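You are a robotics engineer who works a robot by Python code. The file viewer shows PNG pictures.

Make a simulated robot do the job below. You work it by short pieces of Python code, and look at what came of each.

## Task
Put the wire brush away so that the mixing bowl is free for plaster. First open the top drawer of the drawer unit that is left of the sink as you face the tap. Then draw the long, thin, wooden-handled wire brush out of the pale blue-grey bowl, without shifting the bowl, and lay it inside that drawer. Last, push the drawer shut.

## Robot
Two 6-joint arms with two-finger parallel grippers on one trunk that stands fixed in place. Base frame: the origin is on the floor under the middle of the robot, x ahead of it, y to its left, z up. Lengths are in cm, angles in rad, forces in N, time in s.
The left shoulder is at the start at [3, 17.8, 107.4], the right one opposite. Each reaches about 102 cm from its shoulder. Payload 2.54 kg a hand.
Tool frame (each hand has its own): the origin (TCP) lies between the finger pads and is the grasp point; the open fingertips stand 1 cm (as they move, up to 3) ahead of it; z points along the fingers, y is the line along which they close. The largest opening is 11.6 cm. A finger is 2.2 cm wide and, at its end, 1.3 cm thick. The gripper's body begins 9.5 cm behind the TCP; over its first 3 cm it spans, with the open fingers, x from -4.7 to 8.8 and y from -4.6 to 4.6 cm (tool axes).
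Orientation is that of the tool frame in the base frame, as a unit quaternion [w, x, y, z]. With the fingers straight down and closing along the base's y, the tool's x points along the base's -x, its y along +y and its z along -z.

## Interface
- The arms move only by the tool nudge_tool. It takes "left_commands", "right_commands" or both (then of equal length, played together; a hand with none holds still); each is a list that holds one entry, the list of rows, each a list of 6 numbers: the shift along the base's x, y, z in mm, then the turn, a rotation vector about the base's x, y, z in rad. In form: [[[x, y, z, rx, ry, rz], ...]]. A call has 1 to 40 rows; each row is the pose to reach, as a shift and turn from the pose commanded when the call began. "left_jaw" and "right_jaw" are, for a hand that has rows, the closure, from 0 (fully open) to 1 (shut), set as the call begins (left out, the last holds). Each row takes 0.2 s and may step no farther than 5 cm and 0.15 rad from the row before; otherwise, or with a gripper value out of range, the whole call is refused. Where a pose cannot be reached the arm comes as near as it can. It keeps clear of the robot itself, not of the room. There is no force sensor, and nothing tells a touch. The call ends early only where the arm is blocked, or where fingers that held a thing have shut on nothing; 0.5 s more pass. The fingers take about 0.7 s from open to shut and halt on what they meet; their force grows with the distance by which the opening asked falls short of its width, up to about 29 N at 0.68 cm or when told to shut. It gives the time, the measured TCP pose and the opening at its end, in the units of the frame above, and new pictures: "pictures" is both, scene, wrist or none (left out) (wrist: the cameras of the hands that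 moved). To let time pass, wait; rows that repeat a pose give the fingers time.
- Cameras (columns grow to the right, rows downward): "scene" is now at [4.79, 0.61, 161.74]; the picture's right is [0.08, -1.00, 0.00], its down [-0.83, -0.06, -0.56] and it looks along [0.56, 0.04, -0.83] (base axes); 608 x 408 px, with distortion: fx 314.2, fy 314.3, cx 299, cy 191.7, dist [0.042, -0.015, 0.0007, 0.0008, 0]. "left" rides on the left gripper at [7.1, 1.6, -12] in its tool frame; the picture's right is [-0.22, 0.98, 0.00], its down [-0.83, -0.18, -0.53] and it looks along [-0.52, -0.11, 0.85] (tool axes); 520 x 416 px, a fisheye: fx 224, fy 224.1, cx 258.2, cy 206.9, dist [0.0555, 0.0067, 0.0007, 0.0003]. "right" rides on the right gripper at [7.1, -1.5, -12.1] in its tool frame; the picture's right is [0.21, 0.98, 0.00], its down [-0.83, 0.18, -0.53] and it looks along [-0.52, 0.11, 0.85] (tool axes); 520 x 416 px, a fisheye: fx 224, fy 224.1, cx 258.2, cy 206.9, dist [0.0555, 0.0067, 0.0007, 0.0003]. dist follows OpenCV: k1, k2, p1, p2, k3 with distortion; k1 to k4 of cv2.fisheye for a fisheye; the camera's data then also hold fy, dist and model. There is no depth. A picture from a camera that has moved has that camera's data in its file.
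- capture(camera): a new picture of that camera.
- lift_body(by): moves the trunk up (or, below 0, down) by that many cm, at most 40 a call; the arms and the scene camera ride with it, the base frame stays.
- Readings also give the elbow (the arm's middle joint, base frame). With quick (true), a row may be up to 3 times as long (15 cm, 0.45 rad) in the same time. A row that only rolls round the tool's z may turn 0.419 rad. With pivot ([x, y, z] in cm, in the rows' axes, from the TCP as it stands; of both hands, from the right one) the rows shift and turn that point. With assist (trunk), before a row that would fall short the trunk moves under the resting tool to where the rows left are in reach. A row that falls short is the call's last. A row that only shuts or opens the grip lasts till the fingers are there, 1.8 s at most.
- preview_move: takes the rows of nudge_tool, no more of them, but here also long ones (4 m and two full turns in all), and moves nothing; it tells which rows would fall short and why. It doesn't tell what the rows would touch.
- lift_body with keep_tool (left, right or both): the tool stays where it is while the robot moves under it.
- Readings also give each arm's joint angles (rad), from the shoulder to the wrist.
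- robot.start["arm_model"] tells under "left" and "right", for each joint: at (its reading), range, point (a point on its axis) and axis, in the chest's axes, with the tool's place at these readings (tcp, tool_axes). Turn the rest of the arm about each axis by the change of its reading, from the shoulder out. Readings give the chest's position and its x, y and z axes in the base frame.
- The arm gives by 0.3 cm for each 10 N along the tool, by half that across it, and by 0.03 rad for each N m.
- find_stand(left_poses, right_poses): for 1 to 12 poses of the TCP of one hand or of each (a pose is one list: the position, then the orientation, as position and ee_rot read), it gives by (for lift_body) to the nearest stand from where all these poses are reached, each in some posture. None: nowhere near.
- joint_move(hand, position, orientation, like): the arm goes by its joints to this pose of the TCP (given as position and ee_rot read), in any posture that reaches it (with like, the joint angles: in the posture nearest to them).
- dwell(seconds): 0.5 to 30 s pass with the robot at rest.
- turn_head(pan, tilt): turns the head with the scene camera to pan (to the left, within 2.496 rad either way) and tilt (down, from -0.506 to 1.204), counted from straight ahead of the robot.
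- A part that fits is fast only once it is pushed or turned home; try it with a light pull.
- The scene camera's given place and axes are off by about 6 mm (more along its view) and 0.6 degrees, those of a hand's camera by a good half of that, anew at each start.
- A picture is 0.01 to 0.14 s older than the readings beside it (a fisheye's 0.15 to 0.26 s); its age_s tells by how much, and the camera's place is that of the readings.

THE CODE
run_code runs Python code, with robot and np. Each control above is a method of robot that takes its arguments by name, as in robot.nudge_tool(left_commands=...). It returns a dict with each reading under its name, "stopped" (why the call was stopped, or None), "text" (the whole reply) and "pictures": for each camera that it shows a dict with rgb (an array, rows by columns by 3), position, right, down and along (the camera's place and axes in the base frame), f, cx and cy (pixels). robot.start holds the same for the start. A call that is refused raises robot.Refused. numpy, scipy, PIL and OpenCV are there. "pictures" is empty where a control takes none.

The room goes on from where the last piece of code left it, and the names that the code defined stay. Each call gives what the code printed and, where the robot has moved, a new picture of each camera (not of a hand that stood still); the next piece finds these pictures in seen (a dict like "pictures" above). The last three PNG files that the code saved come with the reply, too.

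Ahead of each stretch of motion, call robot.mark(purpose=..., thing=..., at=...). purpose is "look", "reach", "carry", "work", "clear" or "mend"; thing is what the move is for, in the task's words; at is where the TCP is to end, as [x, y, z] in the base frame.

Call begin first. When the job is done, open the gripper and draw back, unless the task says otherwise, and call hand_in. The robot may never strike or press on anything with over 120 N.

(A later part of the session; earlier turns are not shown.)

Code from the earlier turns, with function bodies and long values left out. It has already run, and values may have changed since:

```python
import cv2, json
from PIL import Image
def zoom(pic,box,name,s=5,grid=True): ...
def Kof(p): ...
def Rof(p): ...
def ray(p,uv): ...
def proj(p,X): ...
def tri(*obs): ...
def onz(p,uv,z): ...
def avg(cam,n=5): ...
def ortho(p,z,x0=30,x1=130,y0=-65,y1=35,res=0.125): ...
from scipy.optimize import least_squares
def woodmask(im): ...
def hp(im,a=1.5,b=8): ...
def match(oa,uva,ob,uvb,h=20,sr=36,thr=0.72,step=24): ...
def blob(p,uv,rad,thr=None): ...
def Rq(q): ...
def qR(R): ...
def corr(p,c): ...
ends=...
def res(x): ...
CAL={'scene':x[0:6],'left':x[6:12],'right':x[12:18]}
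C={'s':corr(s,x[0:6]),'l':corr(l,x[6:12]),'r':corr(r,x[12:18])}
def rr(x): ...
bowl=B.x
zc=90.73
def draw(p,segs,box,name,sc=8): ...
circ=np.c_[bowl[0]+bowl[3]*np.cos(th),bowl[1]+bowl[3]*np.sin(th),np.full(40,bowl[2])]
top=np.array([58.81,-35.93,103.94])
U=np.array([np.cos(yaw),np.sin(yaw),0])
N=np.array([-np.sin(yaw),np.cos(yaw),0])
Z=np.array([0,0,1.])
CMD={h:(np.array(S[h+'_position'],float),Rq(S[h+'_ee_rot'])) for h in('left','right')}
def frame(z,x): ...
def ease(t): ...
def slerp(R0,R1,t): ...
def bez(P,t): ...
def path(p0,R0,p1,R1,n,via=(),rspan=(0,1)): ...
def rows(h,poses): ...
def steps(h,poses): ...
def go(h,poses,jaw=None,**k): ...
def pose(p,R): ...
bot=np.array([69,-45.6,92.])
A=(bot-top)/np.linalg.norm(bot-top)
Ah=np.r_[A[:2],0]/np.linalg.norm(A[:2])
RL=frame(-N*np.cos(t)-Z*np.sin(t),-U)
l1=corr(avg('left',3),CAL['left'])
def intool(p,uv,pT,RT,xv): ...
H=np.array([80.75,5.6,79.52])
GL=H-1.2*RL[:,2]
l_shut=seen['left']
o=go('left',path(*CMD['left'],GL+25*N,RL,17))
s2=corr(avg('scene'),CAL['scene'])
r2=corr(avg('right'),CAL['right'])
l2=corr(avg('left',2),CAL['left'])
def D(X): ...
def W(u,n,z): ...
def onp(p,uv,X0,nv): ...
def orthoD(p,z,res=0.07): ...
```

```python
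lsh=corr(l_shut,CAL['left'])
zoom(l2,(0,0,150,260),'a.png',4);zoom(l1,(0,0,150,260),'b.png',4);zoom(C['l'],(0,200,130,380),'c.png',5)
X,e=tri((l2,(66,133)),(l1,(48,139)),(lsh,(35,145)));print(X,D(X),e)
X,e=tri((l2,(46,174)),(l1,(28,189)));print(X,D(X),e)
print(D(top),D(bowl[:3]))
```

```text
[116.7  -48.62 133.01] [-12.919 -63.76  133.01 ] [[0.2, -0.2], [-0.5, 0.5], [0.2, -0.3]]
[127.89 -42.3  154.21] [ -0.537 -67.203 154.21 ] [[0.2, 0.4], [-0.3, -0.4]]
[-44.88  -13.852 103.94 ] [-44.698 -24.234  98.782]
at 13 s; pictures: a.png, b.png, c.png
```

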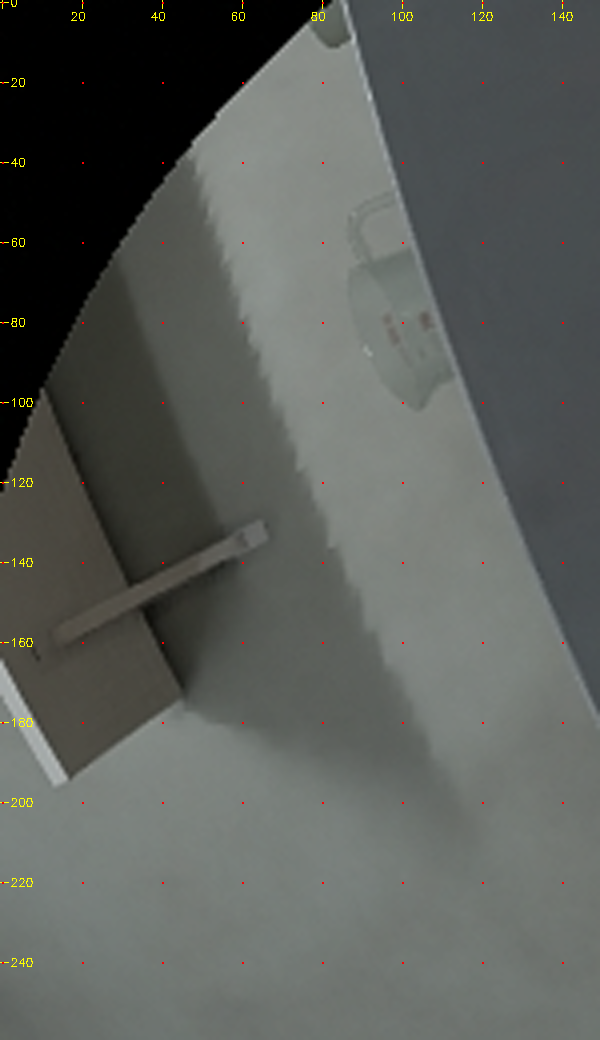

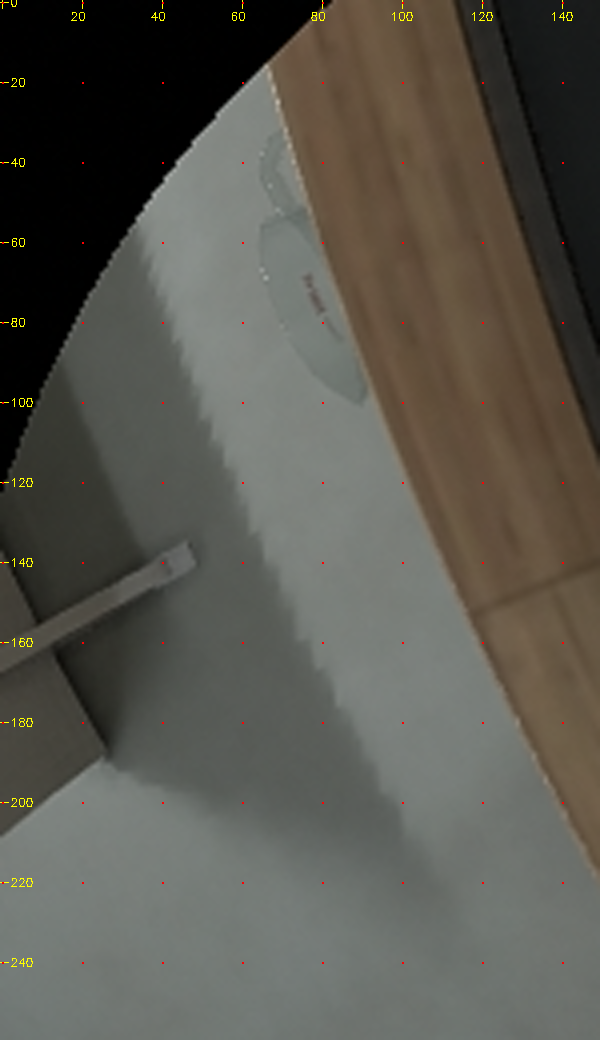

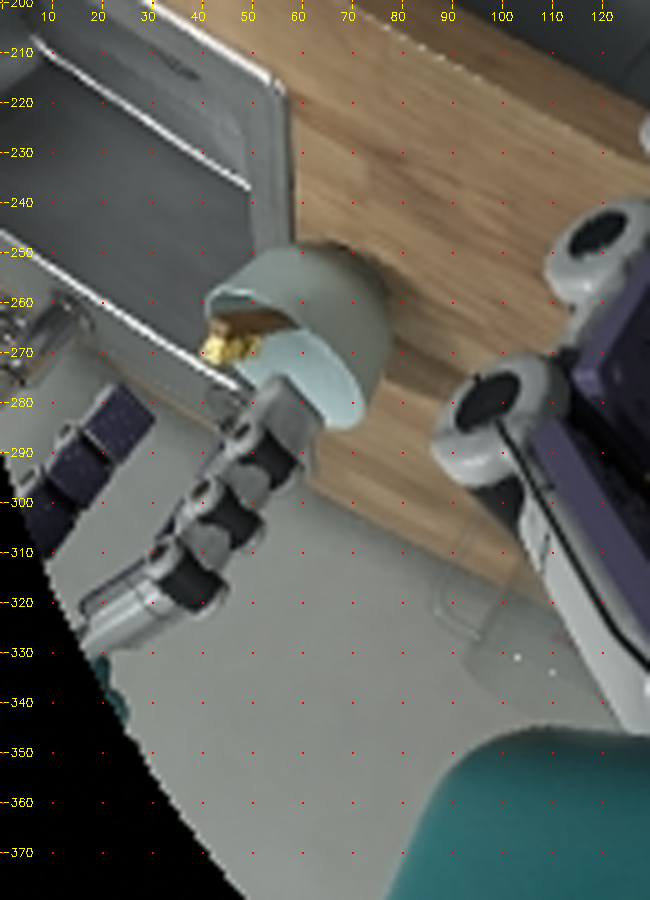

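```python
for ld in(15,20):
    ln=np.radians(ld);RG=frame(-Z*np.cos(ln)-Ah*np.sin(ln),-Ah)
    GR=top+4*A-2.1*RG[:,2];preR=GR-4.5*Ah+7.5*Z
    tp=np.radians(40-ld);RP=frame(-Z*np.cos(tp)+U*np.sin(tp),-U)
    PP=W(-5,13.4,79)
    pr=path(*CMD['right'],preR,RG,12,via=[preR-3*Ah+5*Z])
    print(ld,GR,preR,steps('right',pr))
    print(robot.preview_move(right_commands=[rows('right',pr+[(GR,RG),(GR-10*A+5*Z,RG),(PP+22*Z,RP),(PP,RP)])])['text'])
```

```text
15 [ 61.415 -38.402 103.378] [ 58.151 -35.305 110.878] (np.float64(2.9502791541077538), 0.1036591489773908)
every row is in reach
20 [ 61.542 -38.522 103.323] [ 58.278 -35.425 110.823] (np.float64(2.974881502863432), 0.10767788467934299)
every row is in reach
at 13 s; pictures: scene
```

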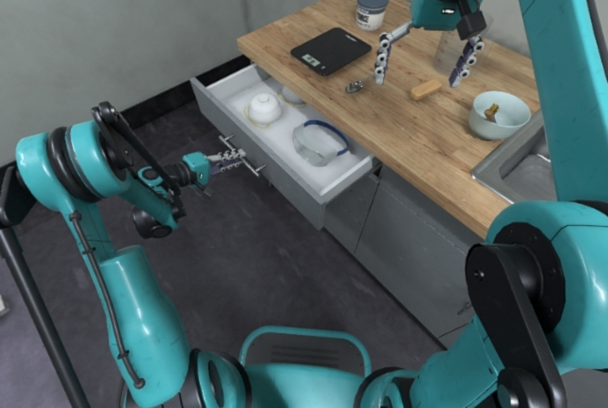

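```python
robot.mark(purpose="reach",thing="wire brush",at=[float(v) for v in GR])
o=go('right',pr,jaw=0.62)
r3=corr(avg('right',4),CAL['right']);s3=corr(avg('scene',4),CAL['scene'])
draw(r3,[circ,[top,bot]],(170,120,330,290),'a.png',6)
zoom(r3,(170,120,330,290),'b.png',6)
```

```text
clock: 16.5
left_position: [62.2, 23.89, 80.2]
left_ee_rot: [0.219, -0.314, 0.755, -0.532]
left_grip_width: 1.14
left_joint angles: [0.487, 0.894, 0.0, 2.812, 1.213, 1.29, 0.103]
left_elbow: [27.42, 30.7, 119.57]
right_position: [58.19, -35.43, 110.92]
right_ee_rot: [-0.159, 0.363, 0.916, 0.063]
right_grip_width: 4.42
right_joint angles: [0.365, 0.768, 0.0, 1.213, 0.138, 1.885, 0.412]
right_elbow: [25.8, -26.53, 123.01]
right joints allow a turn about the tool's z of: [2.443, -3.316]
trunk travel left (down, up): [-2.2, 51.8]
chest position: [0.33, -0.1, 97.35]
chest axes: [[1.0, 0.0, -0.0032], [0.0, 1.0, 0.0002], [0.0032, -0.0002, 1.0]]
head pan, tilt: [0.077, 0.976]
err [-0.088 -0.005  0.097] [-0.004 -0.004  0.005] stopped None
at 17 s; pictures: scene, right, a.png, b.png
```

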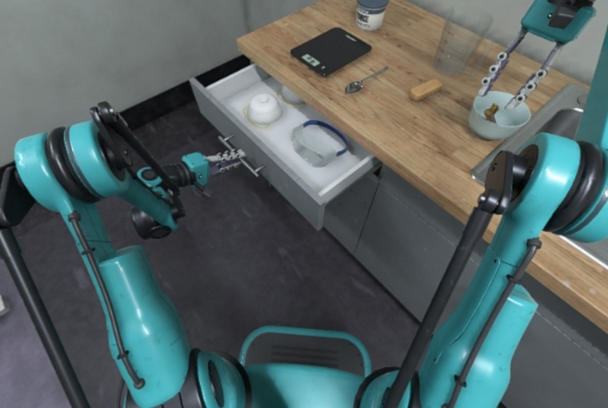

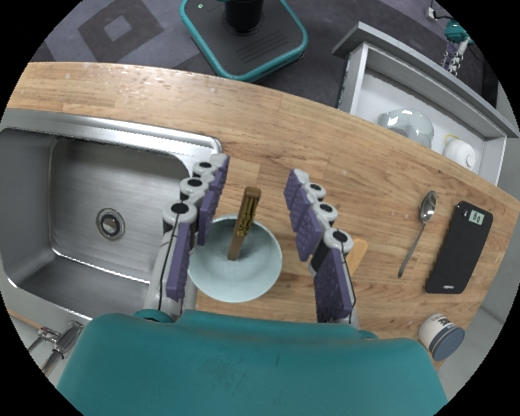

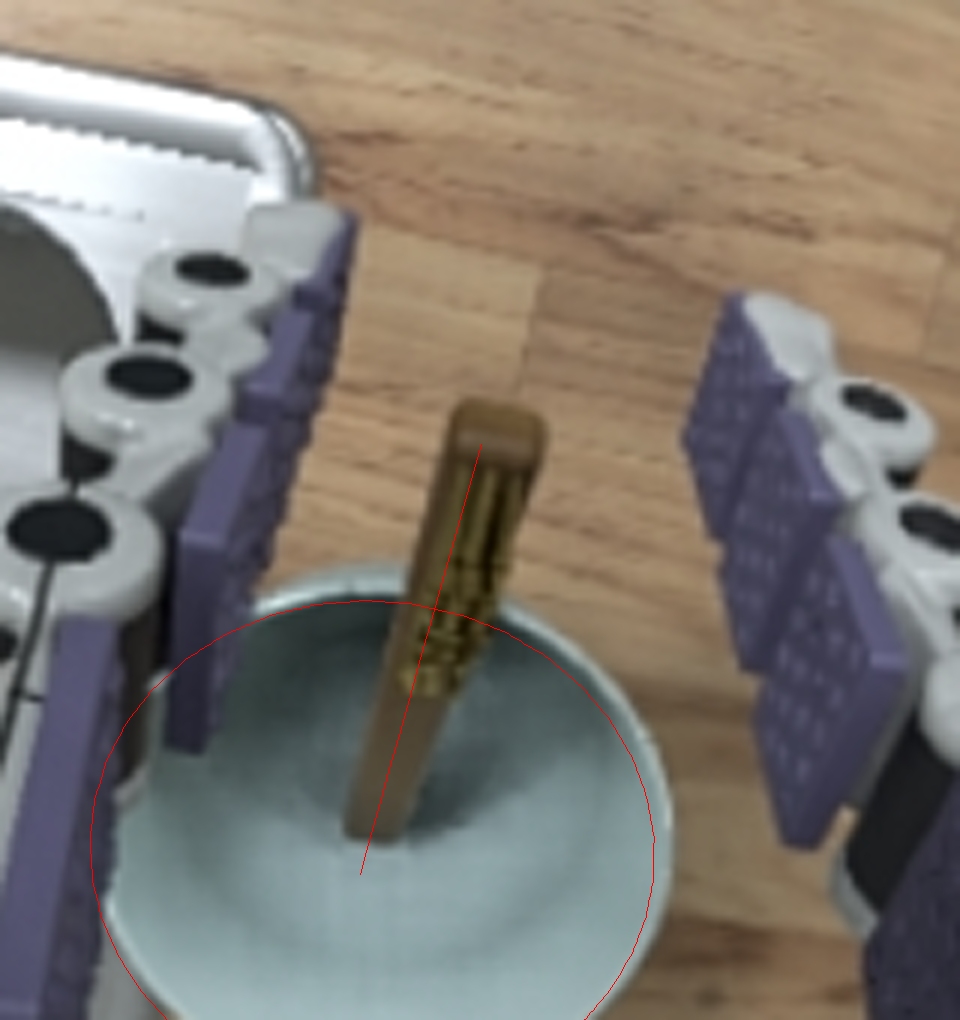

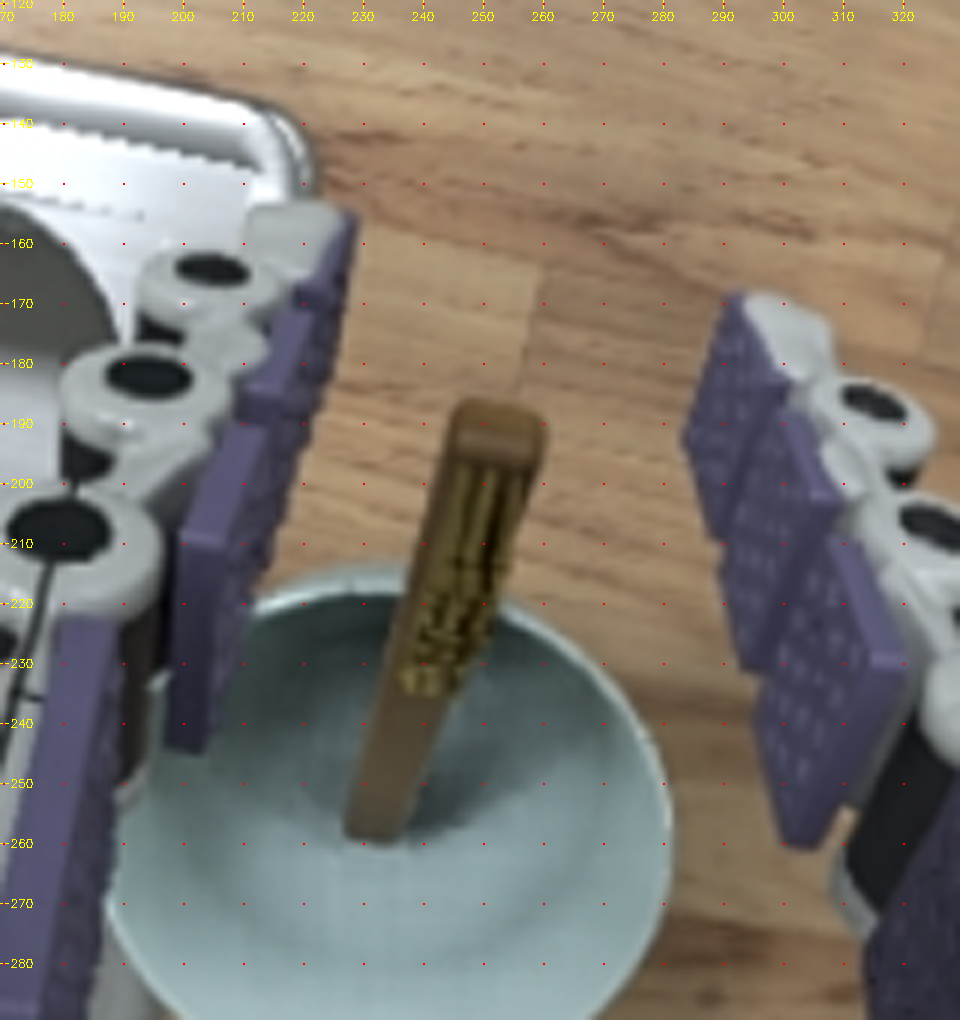

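```python
pR,RRm=np.array(o['right_position']),Rq(o['right_ee_rot'])
for uv in[(205,164),(194,182),(179,207.5),(315,186.5),(326,207.5)]:
    b=blob(r3,uv,14,thr=70)[0];print(b,intool(r3,b,pR,RRm,1.28))
print('top',tri((r3,(252.2,191.5)),*[(C[c],uv) for c,uv in ends['top']]),onz(r3,(252.2,191.5),103.94))
print('tail upper edge',tri((r3,(231.2,259.7)),(C['r'],(104.3,176)),(C['s'],(476,148.8))))
for z in(91.5,92,92.5,93):print(onz(r3,(231.2,259.7),z))
print('w',np.linalg.norm(onz(r3,(244,191),103.9)-onz(r3,(260.3,194),103.9)),np.linalg.norm(onz(r3,(226.7,256),92.5)-onz(r3,(236.3,258),92.5)))
rim3=[(213,220.5),(225,217),(235,217),(256,221.5),(270,231.5),(279.5,247),(281.2,258),(278,275),(269,288),(188,271),(196,287)]
B3=least_squares(lambda x:[np.linalg.norm(onz(r3,uv,98.78)[:2]-x[:2])-x[2] for uv in rim3],[66,-43,6]);print(B3.x,B3.fun)
or3,uv3=ortho(r3,zc);or0,uv0=ortho(C['r'],zc)
mm=match(or0,uv0,or3,uv3,sr=14,thr=.85,step=32);print([tuple(map(float,m[2])) for m in mm])
zoom(r2,(55,130,145,220),'a.png',10);zoom(s3,(460,70,545,150),'b.png',10)
Image.fromarray(orthoD(r3,75.5)).save('c.png')
```

```text
[205.121 164.647] [ 1.28  -3.576  0.979]
[194.432 182.415] [ 1.28  -3.633 -1.586]
[179.527 208.044] [ 1.28  -3.694 -4.131]
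[315.011 186.696] [1.28  3.762 1.004]
[325.85  207.559] [ 1.28   3.831 -1.566]
top (array([ 58.72, -35.75, 104.08]), [[-1.2, 0.4], [-0.4, -0.2], [-0.2, 0.0], [0.5, -0.1]]) [ 58.765 -35.639 103.94 ]
tail upper edge (array([ 68.27, -44.99,  92.19]), [[-1.1, 0.9], [-0.6, -1.1], [-1.5, -0.5]])
[ 68.505 -44.976  91.5  ]
[ 68.307 -44.823  92.   ]
[ 68.108 -44.669  92.5  ]
[ 67.91  -44.516  93.   ]
w 1.5658913644491939 1.5489070946557235
[ 66.176 -42.793   6.225] [-0.032  0.005 -0.054  0.045  0.056  0.043 -0.016 -0.036 -0.053 -0.087
  0.129]
[(98.0, 194.0, -11.0, -4.0, 0.98), (130.0, 194.0, -10.0, -4.0, 0.95), (162.0, 194.0, -9.0, -3.0, 0.97), (194.0, 194.0, -11.0, -6.0, 0.96), (450.0, 194.0, -6.0, -3.0, 0.96), (130.0, 226.0, -10.0, -3.0, 0.97), (162.0, 226.0, -12.0, -5.0, 0.87), (450.0, 226.0, -5.0, -2.0, 0.98), (450.0, 258.0, -5.0, -2.0, 0.95), (482.0, 258.0, -4.0, -1.0, 0.95), (482.0, 290.0, -4.0, -1.0, 0.95), (482.0, 322.0, -5.0, -1.0, 0.98), (450.0, 354.0, -5.0, -1.0, 0.98), (482.0, 354.0, -5.0, -1.0, 0.86), (290.0, 386.0, -7.0, -1.0, 0.98), (450.0, 386.0, -5.0, -1.0, 0.88), (418.0, 418.0, -5.0, 0.0, 0.97), (354.0, 450.0, -6.0, 0.0, 0.98), (386.0, 450.0, -5.0, 0.0, 0.97), (418.0, 450.0, -5.0, 0.0, 0.98), (450.0, 450.0, -5.0, 0.0, 0.98), (386.0, 482.0, -5.0, 1.0, 0.95), (418.0, 482.0, -5.0, 0.0, 0.98), (450.0, 482.0, -5.0, 0.0, 0.98), (418.0, 514.0, -5.0, 0.0, 0.93), (450.0, 546.0, -4.0, 1.0, 0.97), (482.0, 578.0, -4.0, 1.0, 0.95), (514.0, 578.0, -4.0, 1.0, 0.99), (514.0, 610.0, -4.0, 1.0, 0.97), (546.0, 610.0, -4.0, 1.0, 0.98), (546.0, 642.0, -4.0, 1.0, 0.95)]
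at 17 s; pictures: a.png, b.png, c.png
```

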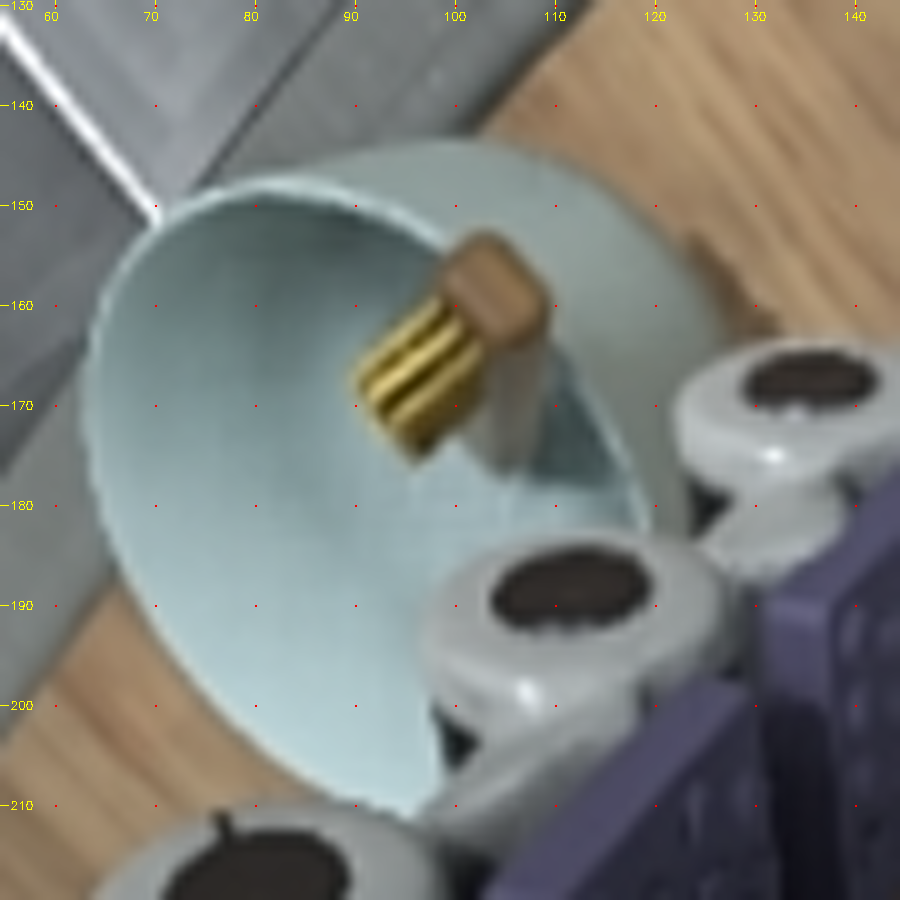

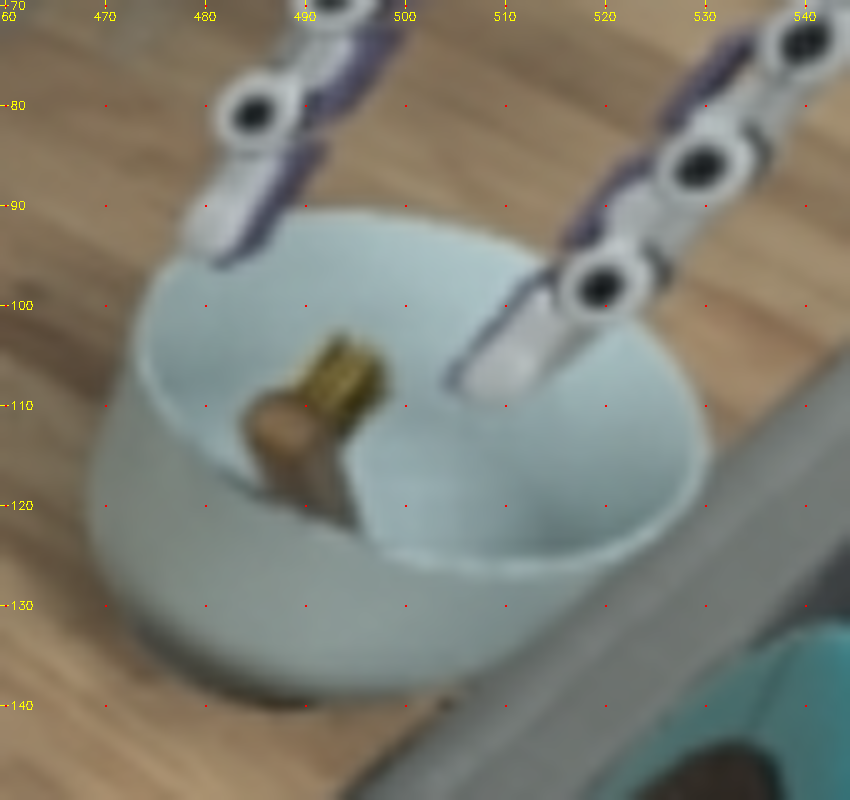

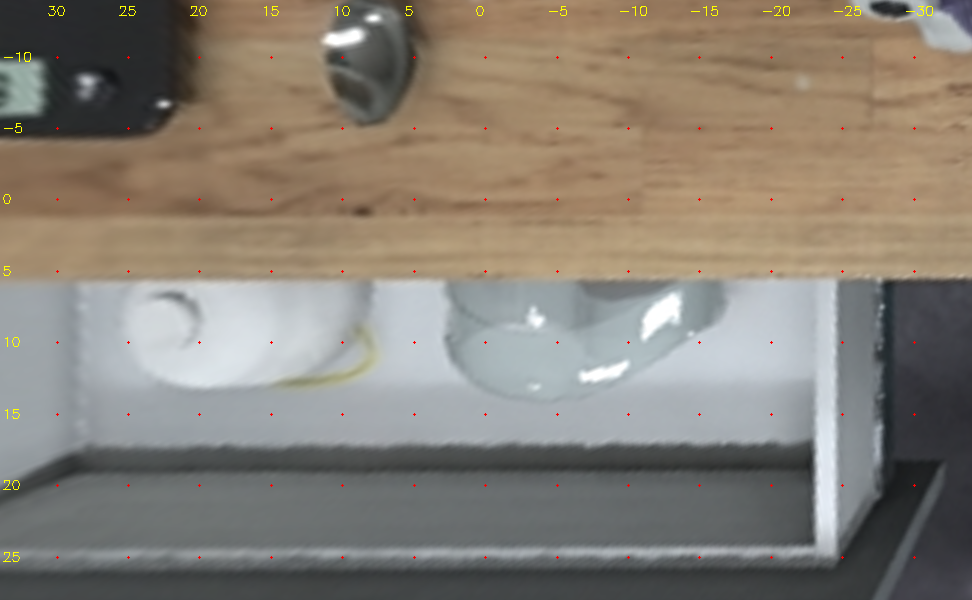

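```python
top=np.array([58.75,-35.68,104.0]);bot=np.array([68.1,-44.62,91.8]);A=(bot-top)/np.linalg.norm(bot-top)
GR=top+4*A-2.15*RG[:,2]
print(GR,RG[:,1]@A)
robot.mark(purpose="reach",thing="wire brush",at=[float(v) for v in GR])
o=go('right',path(*CMD['right'],GR,RG,7,via=[GR+3*Z-0.5*Ah]))
r4=corr(avg('right',3),CAL['right']);s4=corr(avg('scene',3),CAL['scene'])
zoom(r4,(170,100,330,270),'a.png',6);zoom(s4,(460,70,545,150),'b.png',10)
```

```text
[ 61.387 -38.197 103.276] -0.002738641215311931
clock: 18.4
left_position: [62.05, 24.04, 80.11]
left_ee_rot: [0.219, -0.314, 0.755, -0.532]
left_grip_width: 1.14
left_joint angles: [0.487, 0.894, 0.0, 2.812, 1.213, 1.29, 0.103]
left_elbow: [27.42, 30.7, 119.57]
right_position: [61.35, -38.12, 103.44]
right_ee_rot: [-0.161, 0.364, 0.915, 0.064]
right_grip_width: 4.42
right_joint angles: [0.389, 0.876, 0.0, 1.361, 0.131, 1.892, 0.387]
right_elbow: [28.15, -27.86, 119.88]
right joints allow a turn about the tool's z of: [2.618, -3.316]
trunk travel left (down, up): [-2.2, 51.8]
chest position: [0.34, -0.1, 97.35]
chest axes: [[1.0, 0.0, -0.0033], [0.0, 1.0, 0.0002], [0.0033, -0.0002, 1.0]]
head pan, tilt: [0.077, 0.976]
err [-0.037  0.077  0.164] [-0.001 -0.     0.002] stopped None
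at 18 s; pictures: scene, right, a.png, b.png
```

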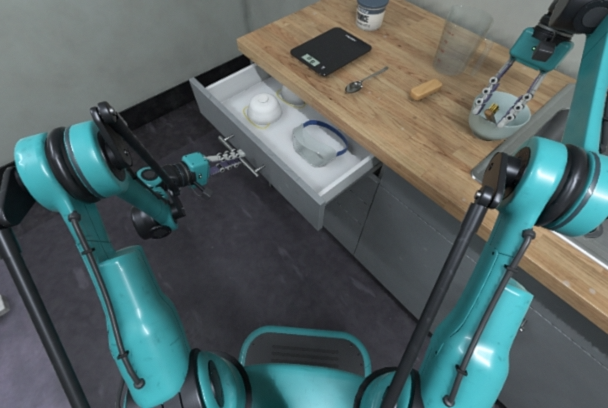

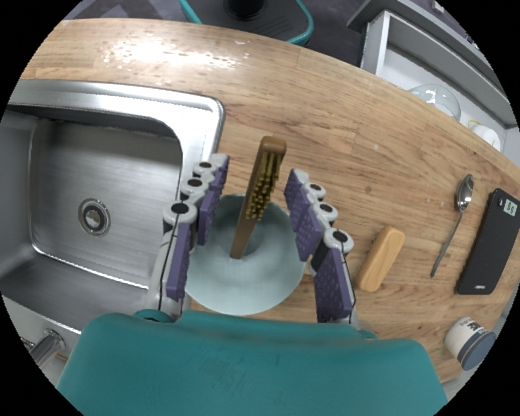

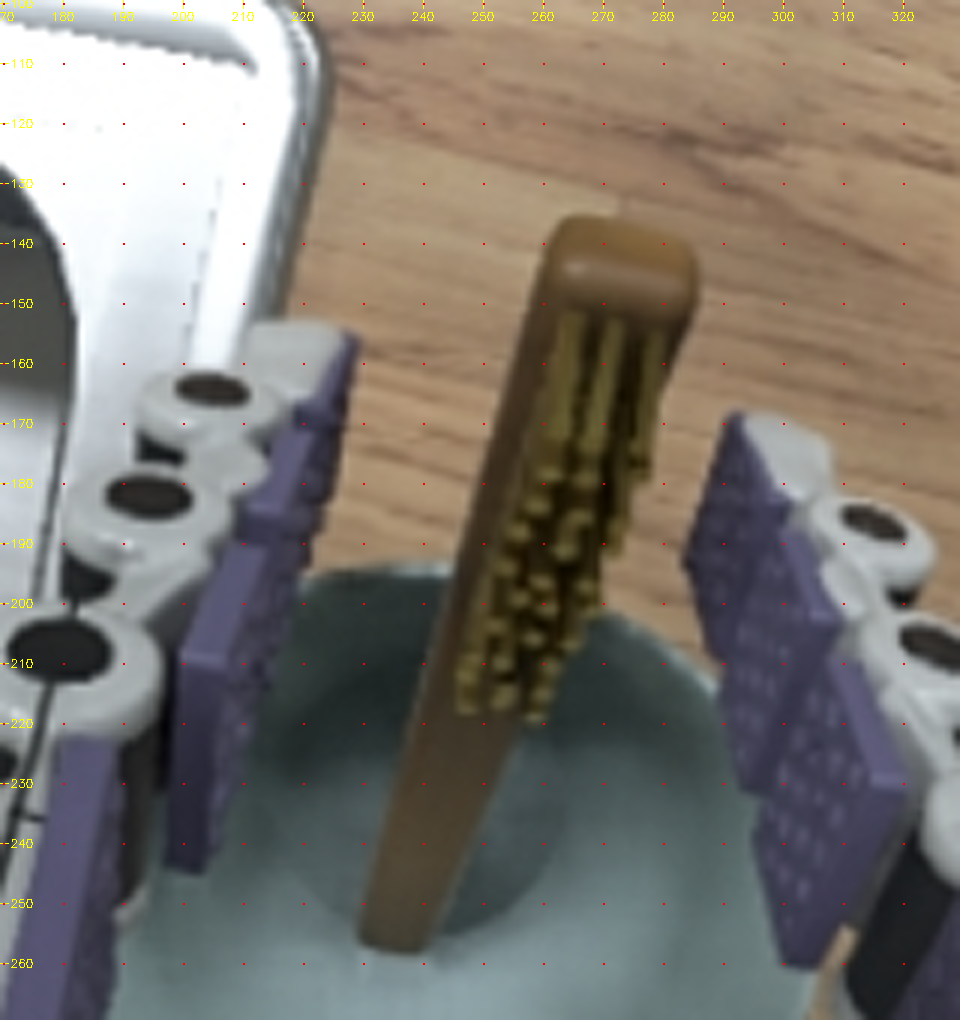

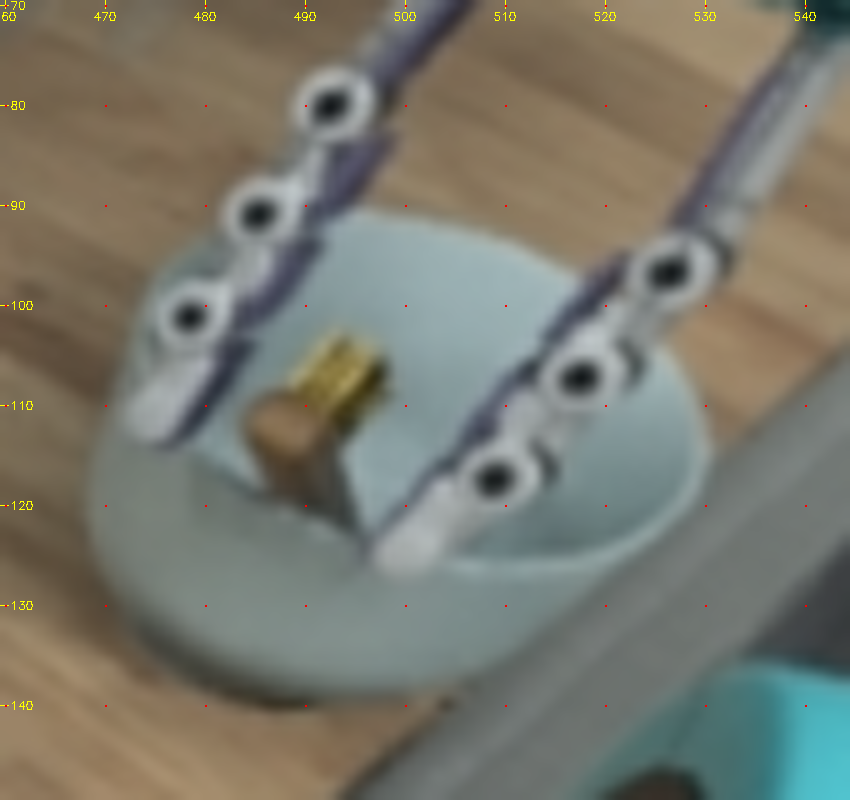

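```python
o=go('right',[(GR,RG)],jaw=1.0)
r5=corr(avg('right',3),CAL['right']);s5=corr(avg('scene',3),CAL['scene'])
zoom(r5,(170,100,330,270),'a.png',6);zoom(s5,(460,70,545,150),'b.png',10)
pR,RRm=np.array(o['right_position']),Rq(o['right_ee_rot'])
print(RRm.T@(r5['position']-pR))
X,e=tri((r3,(252.2,191.5)),(r4,(273,142)),(s4,(487.7,112.3)),*[(C[c],uv) for c,uv in ends['top']]);print(X,e,RRm.T@(X-pR))
X,e=tri((r3,(231.2,259.7)),(r4,(234.7,258)),(C['r'],(104.3,176)),(C['s'],(476,148.8)));print(X,e,RRm.T@(X-pR))
```

```text
clock: 19.4
left_position: [62.05, 24.04, 80.11]
left_ee_rot: [0.219, -0.314, 0.755, -0.532]
left_grip_width: 1.14
left_joint angles: [0.487, 0.894, 0.0, 2.812, 1.213, 1.29, 0.103]
left_elbow: [27.42, 30.7, 119.57]
right_position: [61.36, -38.1, 103.42]
right_ee_rot: [-0.162, 0.364, 0.915, 0.064]
right_grip_width: 1.59
right_joint angles: [0.387, 0.88, 0.0, 1.361, 0.131, 1.894, 0.389]
right_elbow: [28.15, -27.86, 119.88]
right joints allow a turn about the tool's z of: [2.618, -3.316]
trunk travel left (down, up): [-2.2, 51.8]
chest position: [0.34, -0.1, 97.35]
chest axes: [[1.0, 0.0, -0.0033], [0.0, 1.0, 0.0003], [0.0033, -0.0003, 1.0]]
head pan, tilt: [0.077, 0.976]
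err [-0.027  0.097  0.144] [0.    0.001 0.002] stopped None
[  6.898  -1.722 -12.053]
[ 58.71 -35.76 104.04] [[-1.3, 0.4], [-0.8, 0.0], [-0.1, -0.6], [-0.5, -0.0], [-0.2, -0.1], [0.6, -0.3]] [ 3.532 -0.12   0.63 ]
[ 68.23 -44.94  92.25] [[-0.9, 0.7], [-0.5, 0.1], [-0.5, -1.1], [-1.6, -0.5]] [-12.935  -0.244   7.168]
at 19 s; pictures: scene, right, a.png, b.png
```

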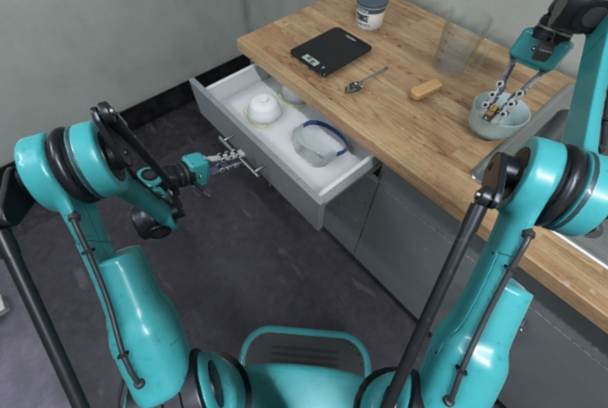

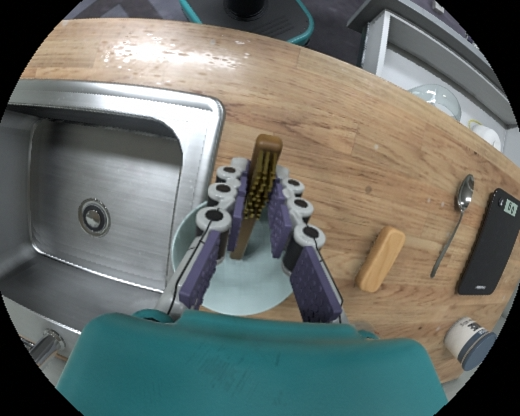

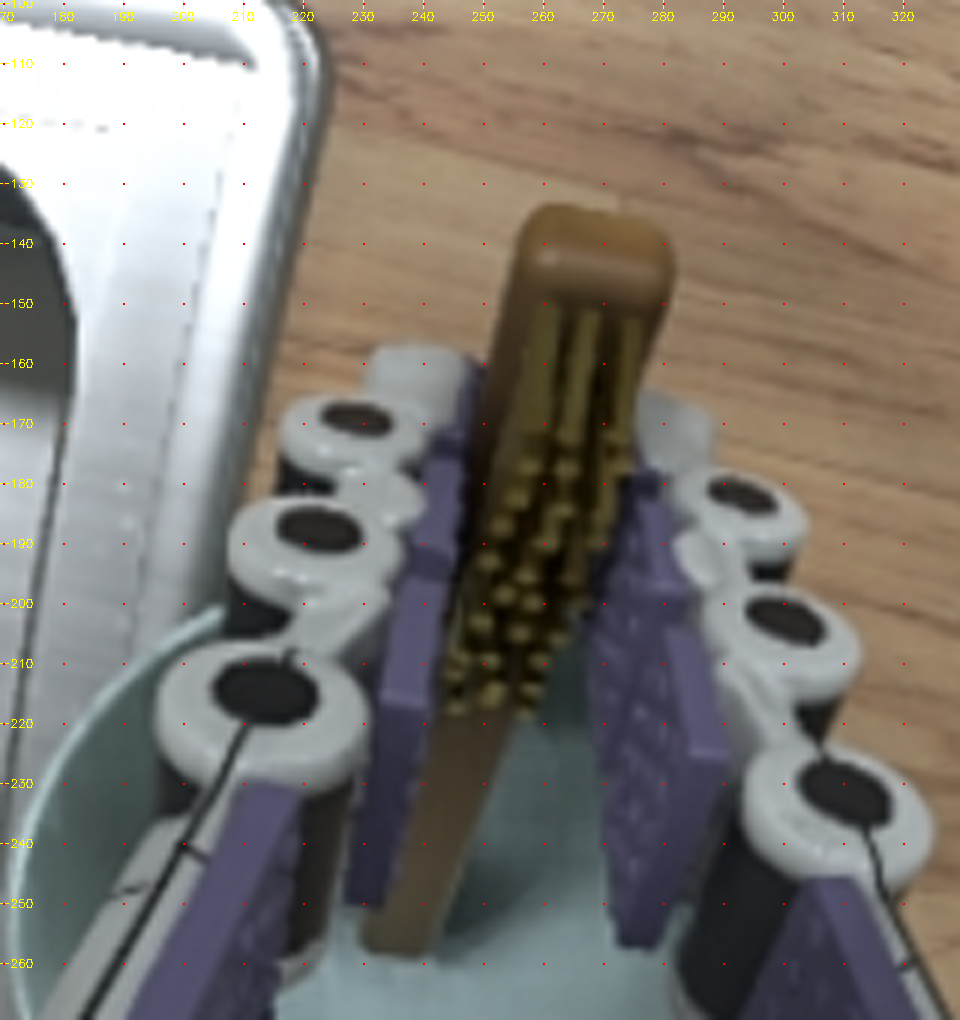

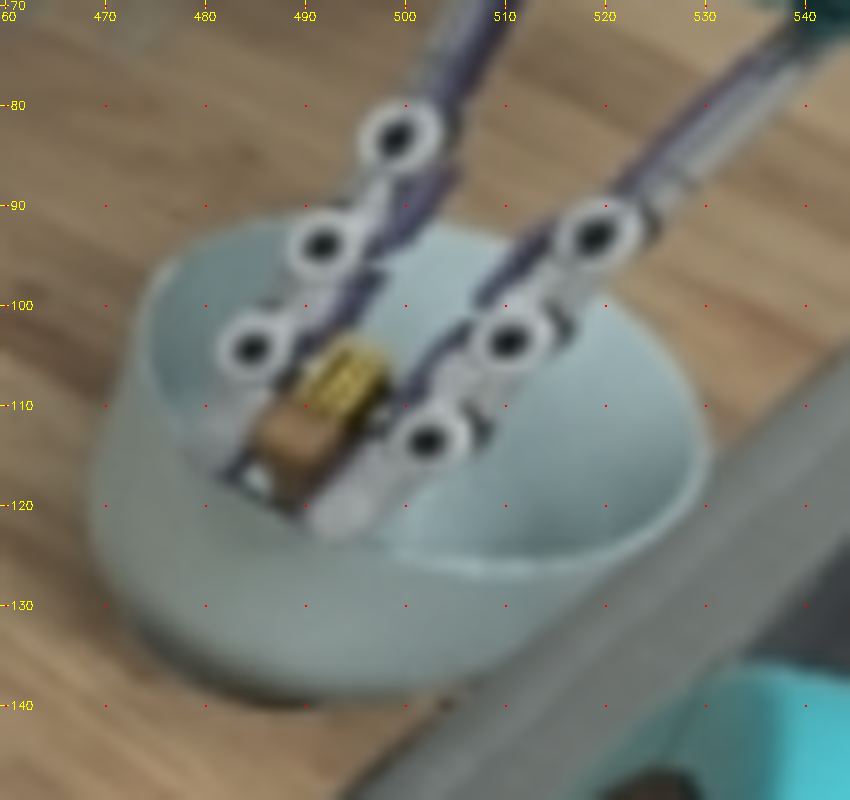

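```python
tp=np.radians(21);RP=frame(-Z*np.cos(tp)+U*np.sin(tp),-U)
PP=W(-6,13.4,79.2);HV=PP+12*Z
up=12.5*Z-5*Ah
n=27;pc=[]
for i in range(1,n+1):
    a=ease(i/10);b=ease((i-7)/(n-7))
    p=GR+up*a+bez([GR+up,np.r_[HV[:2],113],HV],b)-(GR+up)
    pc.append((p,slerp(RG,RP,ease((i-7)/(n-7)))))
print(steps('right',pc))
tail=np.array([-12.5,0,8.2])
for p,R in pc: 
    q=p+R@tail;print(D(p).round(1),D(q).round(1),round(np.linalg.norm(q[:2]-B3.x[:2]),1))
pv=robot.preview_move(right_commands=[rows('right',pc+[(PP-Z,RP)])])['text'];print(pv)
if 'every row' in pv and steps('right',pc)[0]<5 and steps('right',pc)[1]<.15:
    robot.mark(purpose="carry",thing="wire brush",at=[float(v) for v in PP])
    o=go('right',pc)
```

```text
(np.float64(4.833873176558203), 0.13067308746128173)
[-44.7 -17.2 103.6] [-44.4 -26.1  91.6] 2.2
[-44.7 -16.8 104.5] [-44.4 -25.7  92.5] 1.8
[-44.7 -16.2 105.9] [-44.5 -25.2  93.9] 1.3
[-44.7 -15.6 107.6] [-44.5 -24.5  95.6] 0.6
[-44.7 -14.8 109.5] [-44.5 -23.7  97.5] 0.2
[-44.7 -14.  111.5] [-44.5 -22.9  99.5] 1.0
[-44.8 -13.3 113.2] [-44.5 -22.2 101.2] 1.7
[-44.3 -12.4 114.5] [-43.9 -21.4 102.6] 2.6
[-42.9 -11.2 115.3] [-42.2 -20.2 103.5] 4.4
[-40.7  -9.6 115.4] [-39.4 -18.8 103.7] 7.3
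[-37.7  -7.6 115.1] [-35.6 -17.  103.6] 11.3
[-34.3  -5.3 114.6] [-31.1 -14.8 103.5] 16.2
[-30.4  -2.8 113.8] [-26.1 -12.3 103.2] 21.8
[-26.5  -0.2 112.8] [-20.8  -9.6 102.7] 27.7
[-22.6   2.4 111.6] [-15.5  -6.7 102.1] 33.7
[-19.    4.8 110. ] [-10.5  -3.8 101.3] 39.6
[-15.7   7.  108.2] [ -5.9  -0.9 100.2] 45.0
[-12.9   8.8 106.2] [-1.9  1.8 99. ] 49.8
[-10.6  10.3 104. ] [ 1.4  4.3 97.5] 53.9
[ -8.9  11.5 101.7] [ 4.   6.5 96. ] 57.3
[-7.6 12.3 99.4] [ 5.9  8.5 94.3] 59.9
[-6.8 12.8 97.2] [ 7.2 10.1 92.7] 61.8
[-6.4 13.2 95.2] [ 7.9 11.3 91.2] 63.2
[-6.1 13.3 93.5] [ 8.3 12.3 89.9] 64.1
[-6.  13.4 92.3] [ 8.5 12.9 88.9] 64.6
[-6.  13.4 91.5] [ 8.6 13.3 88.2] 64.8
[-6.  13.4 91.2] [ 8.6 13.4 88. ] 64.9
right hand would fall short: row 8 (row 8: the arm is stretched; short by 0.9 cm and 0.0 rad; another posture of the arm reaches the last pose; with assist the robot looks for a place from which the rows are in reach)
at 19 s; pictures: scene
```

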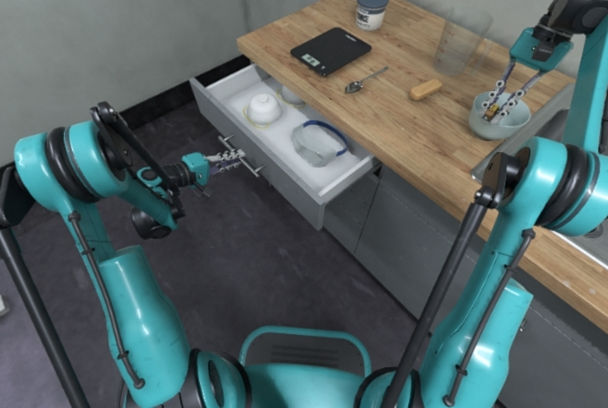

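```python
up=10.8*Z-7*Ah
ln=np.radians(10);RM=frame(-Z*np.cos(ln)-Ah*np.sin(ln),-Ah)
n=27;pc=[]
for i in range(1,n+1):
    a=ease(i/10);b=ease((i-7)/(n-7))
    p=GR+up*a+bez([GR+up,np.r_[HV[:2],112],HV],b)-(GR+up)
    pc.append((p,slerp(slerp(RG,RM,ease((i-2)/9)),RP,b)))
print(steps('right',pc))
for p,R in pc[:14]: 
    q=p+R@tail;print(D(p).round(1),D(q).round(1),round(np.linalg.norm(q[:2]-B3.x[:2]),1))
pv=robot.preview_move(right_commands=[rows('right',pc+[(PP-Z,RP)])])['text'];print(pv)
if 'every row' in pv and steps('right',pc)[0]<5 and steps('right',pc)[1]<.15:
    robot.mark(purpose="carry",thing="wire brush",at=[float(v) for v in PP])
    o=go('right',pc)
```

```text
(np.float64(4.711142766972557), 0.12654962236689957)
[-44.7 -17.1 103.5] [-44.4 -26.   91.6] 2.1
[-44.7 -16.6 104.3] [-44.4 -25.5  92.3] 1.6
[-44.7 -15.8 105.5] [-44.5 -24.8  93.6] 0.9
[-44.7 -14.9 107. ] [-44.5 -24.   95.2] 0.1
[-44.8 -13.8 108.7] [-44.5 -23.2  97.1] 0.7
[-44.8 -12.7 110.3] [-44.5 -22.5  99. ] 1.4
[-44.8 -11.7 111.8] [-44.5 -21.8 100.8] 2.1
[-44.4 -10.7 113. ] [-44.  -21.1 102.3] 2.9
[-43.   -9.3 113.7] [-42.2 -20.1 103.4] 4.5
[-40.7  -7.8 113.8] [-39.3 -18.8 103.8] 7.3
[-37.8  -6.  113.5] [-35.5 -17.1 103.8] 11.3
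[-34.3  -3.9 113.1] [-31.  -14.9 103.6] 16.3
[-30.5  -1.5 112.4] [-25.9 -12.5 103.3] 21.8
[-26.5   0.9 111.5] [-20.6  -9.8 102.9] 27.8
every row is in reach
clock: 25.9
left_position: [62.05, 24.04, 80.11]
left_ee_rot: [0.22, -0.314, 0.756, -0.53]
left_grip_width: 1.14
left_joint angles: [0.483, 0.894, 0.0, 2.815, 1.211, 1.285, 0.103]
left_elbow: [27.37, 30.52, 119.65]
right_position: [66.97, 10.77, 91.36]
right_ee_rot: [0.168, -0.375, 0.909, 0.072]
right_grip_width: 1.59
right_joint angles: [-0.37, 0.634, 0.0, 1.925, 0.157, 1.234, -0.438]
right_elbow: [22.45, -10.13, 126.22]
right joints allow a turn about the tool's z of: [3.316, -2.443]
trunk travel left (down, up): [-2.2, 51.8]
chest position: [0.4, -0.04, 97.39]
chest axes: [[1.0, 0.0, -0.003], [0.0, 1.0, -0.0009], [0.003, 0.0009, 1.0]]
head pan, tilt: [0.077, 0.976]
err [-0.062 -0.063  0.16 ] [ 0.004  0.003 -0.002] stopped None
at 26 s; pictures: scene, right
```

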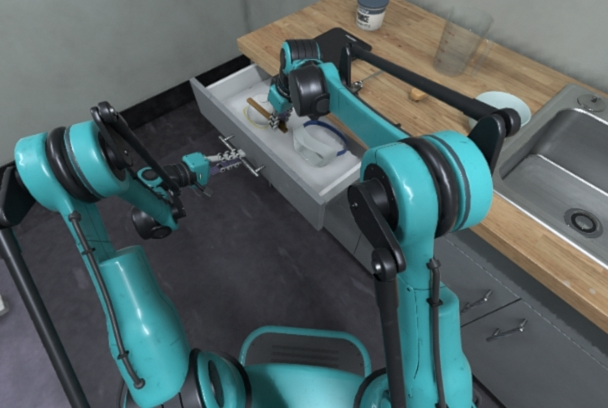

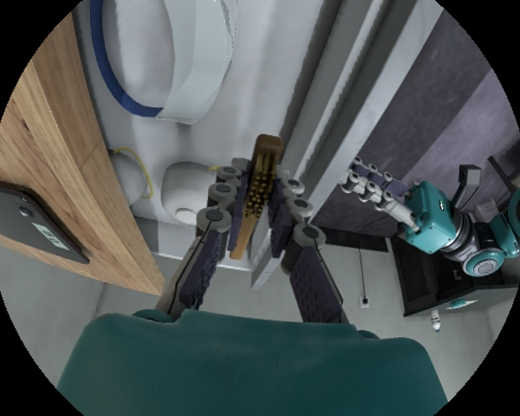

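```python
r6=corr(avg('right',4),CAL['right']);s6=corr(avg('scene',4),CAL['scene'])
pR,RRm=np.array(o['right_position']),Rq(o['right_ee_rot'])
zoom(r6,(90,0,390,290),'a.png',3,grid=True);zoom(s6,(225,70,345,180),'b.png',8)
zoom(r6,(100,130,280,290),'c.png',6)
```

```text
at 26 s; pictures: a.png, b.png, c.png
```

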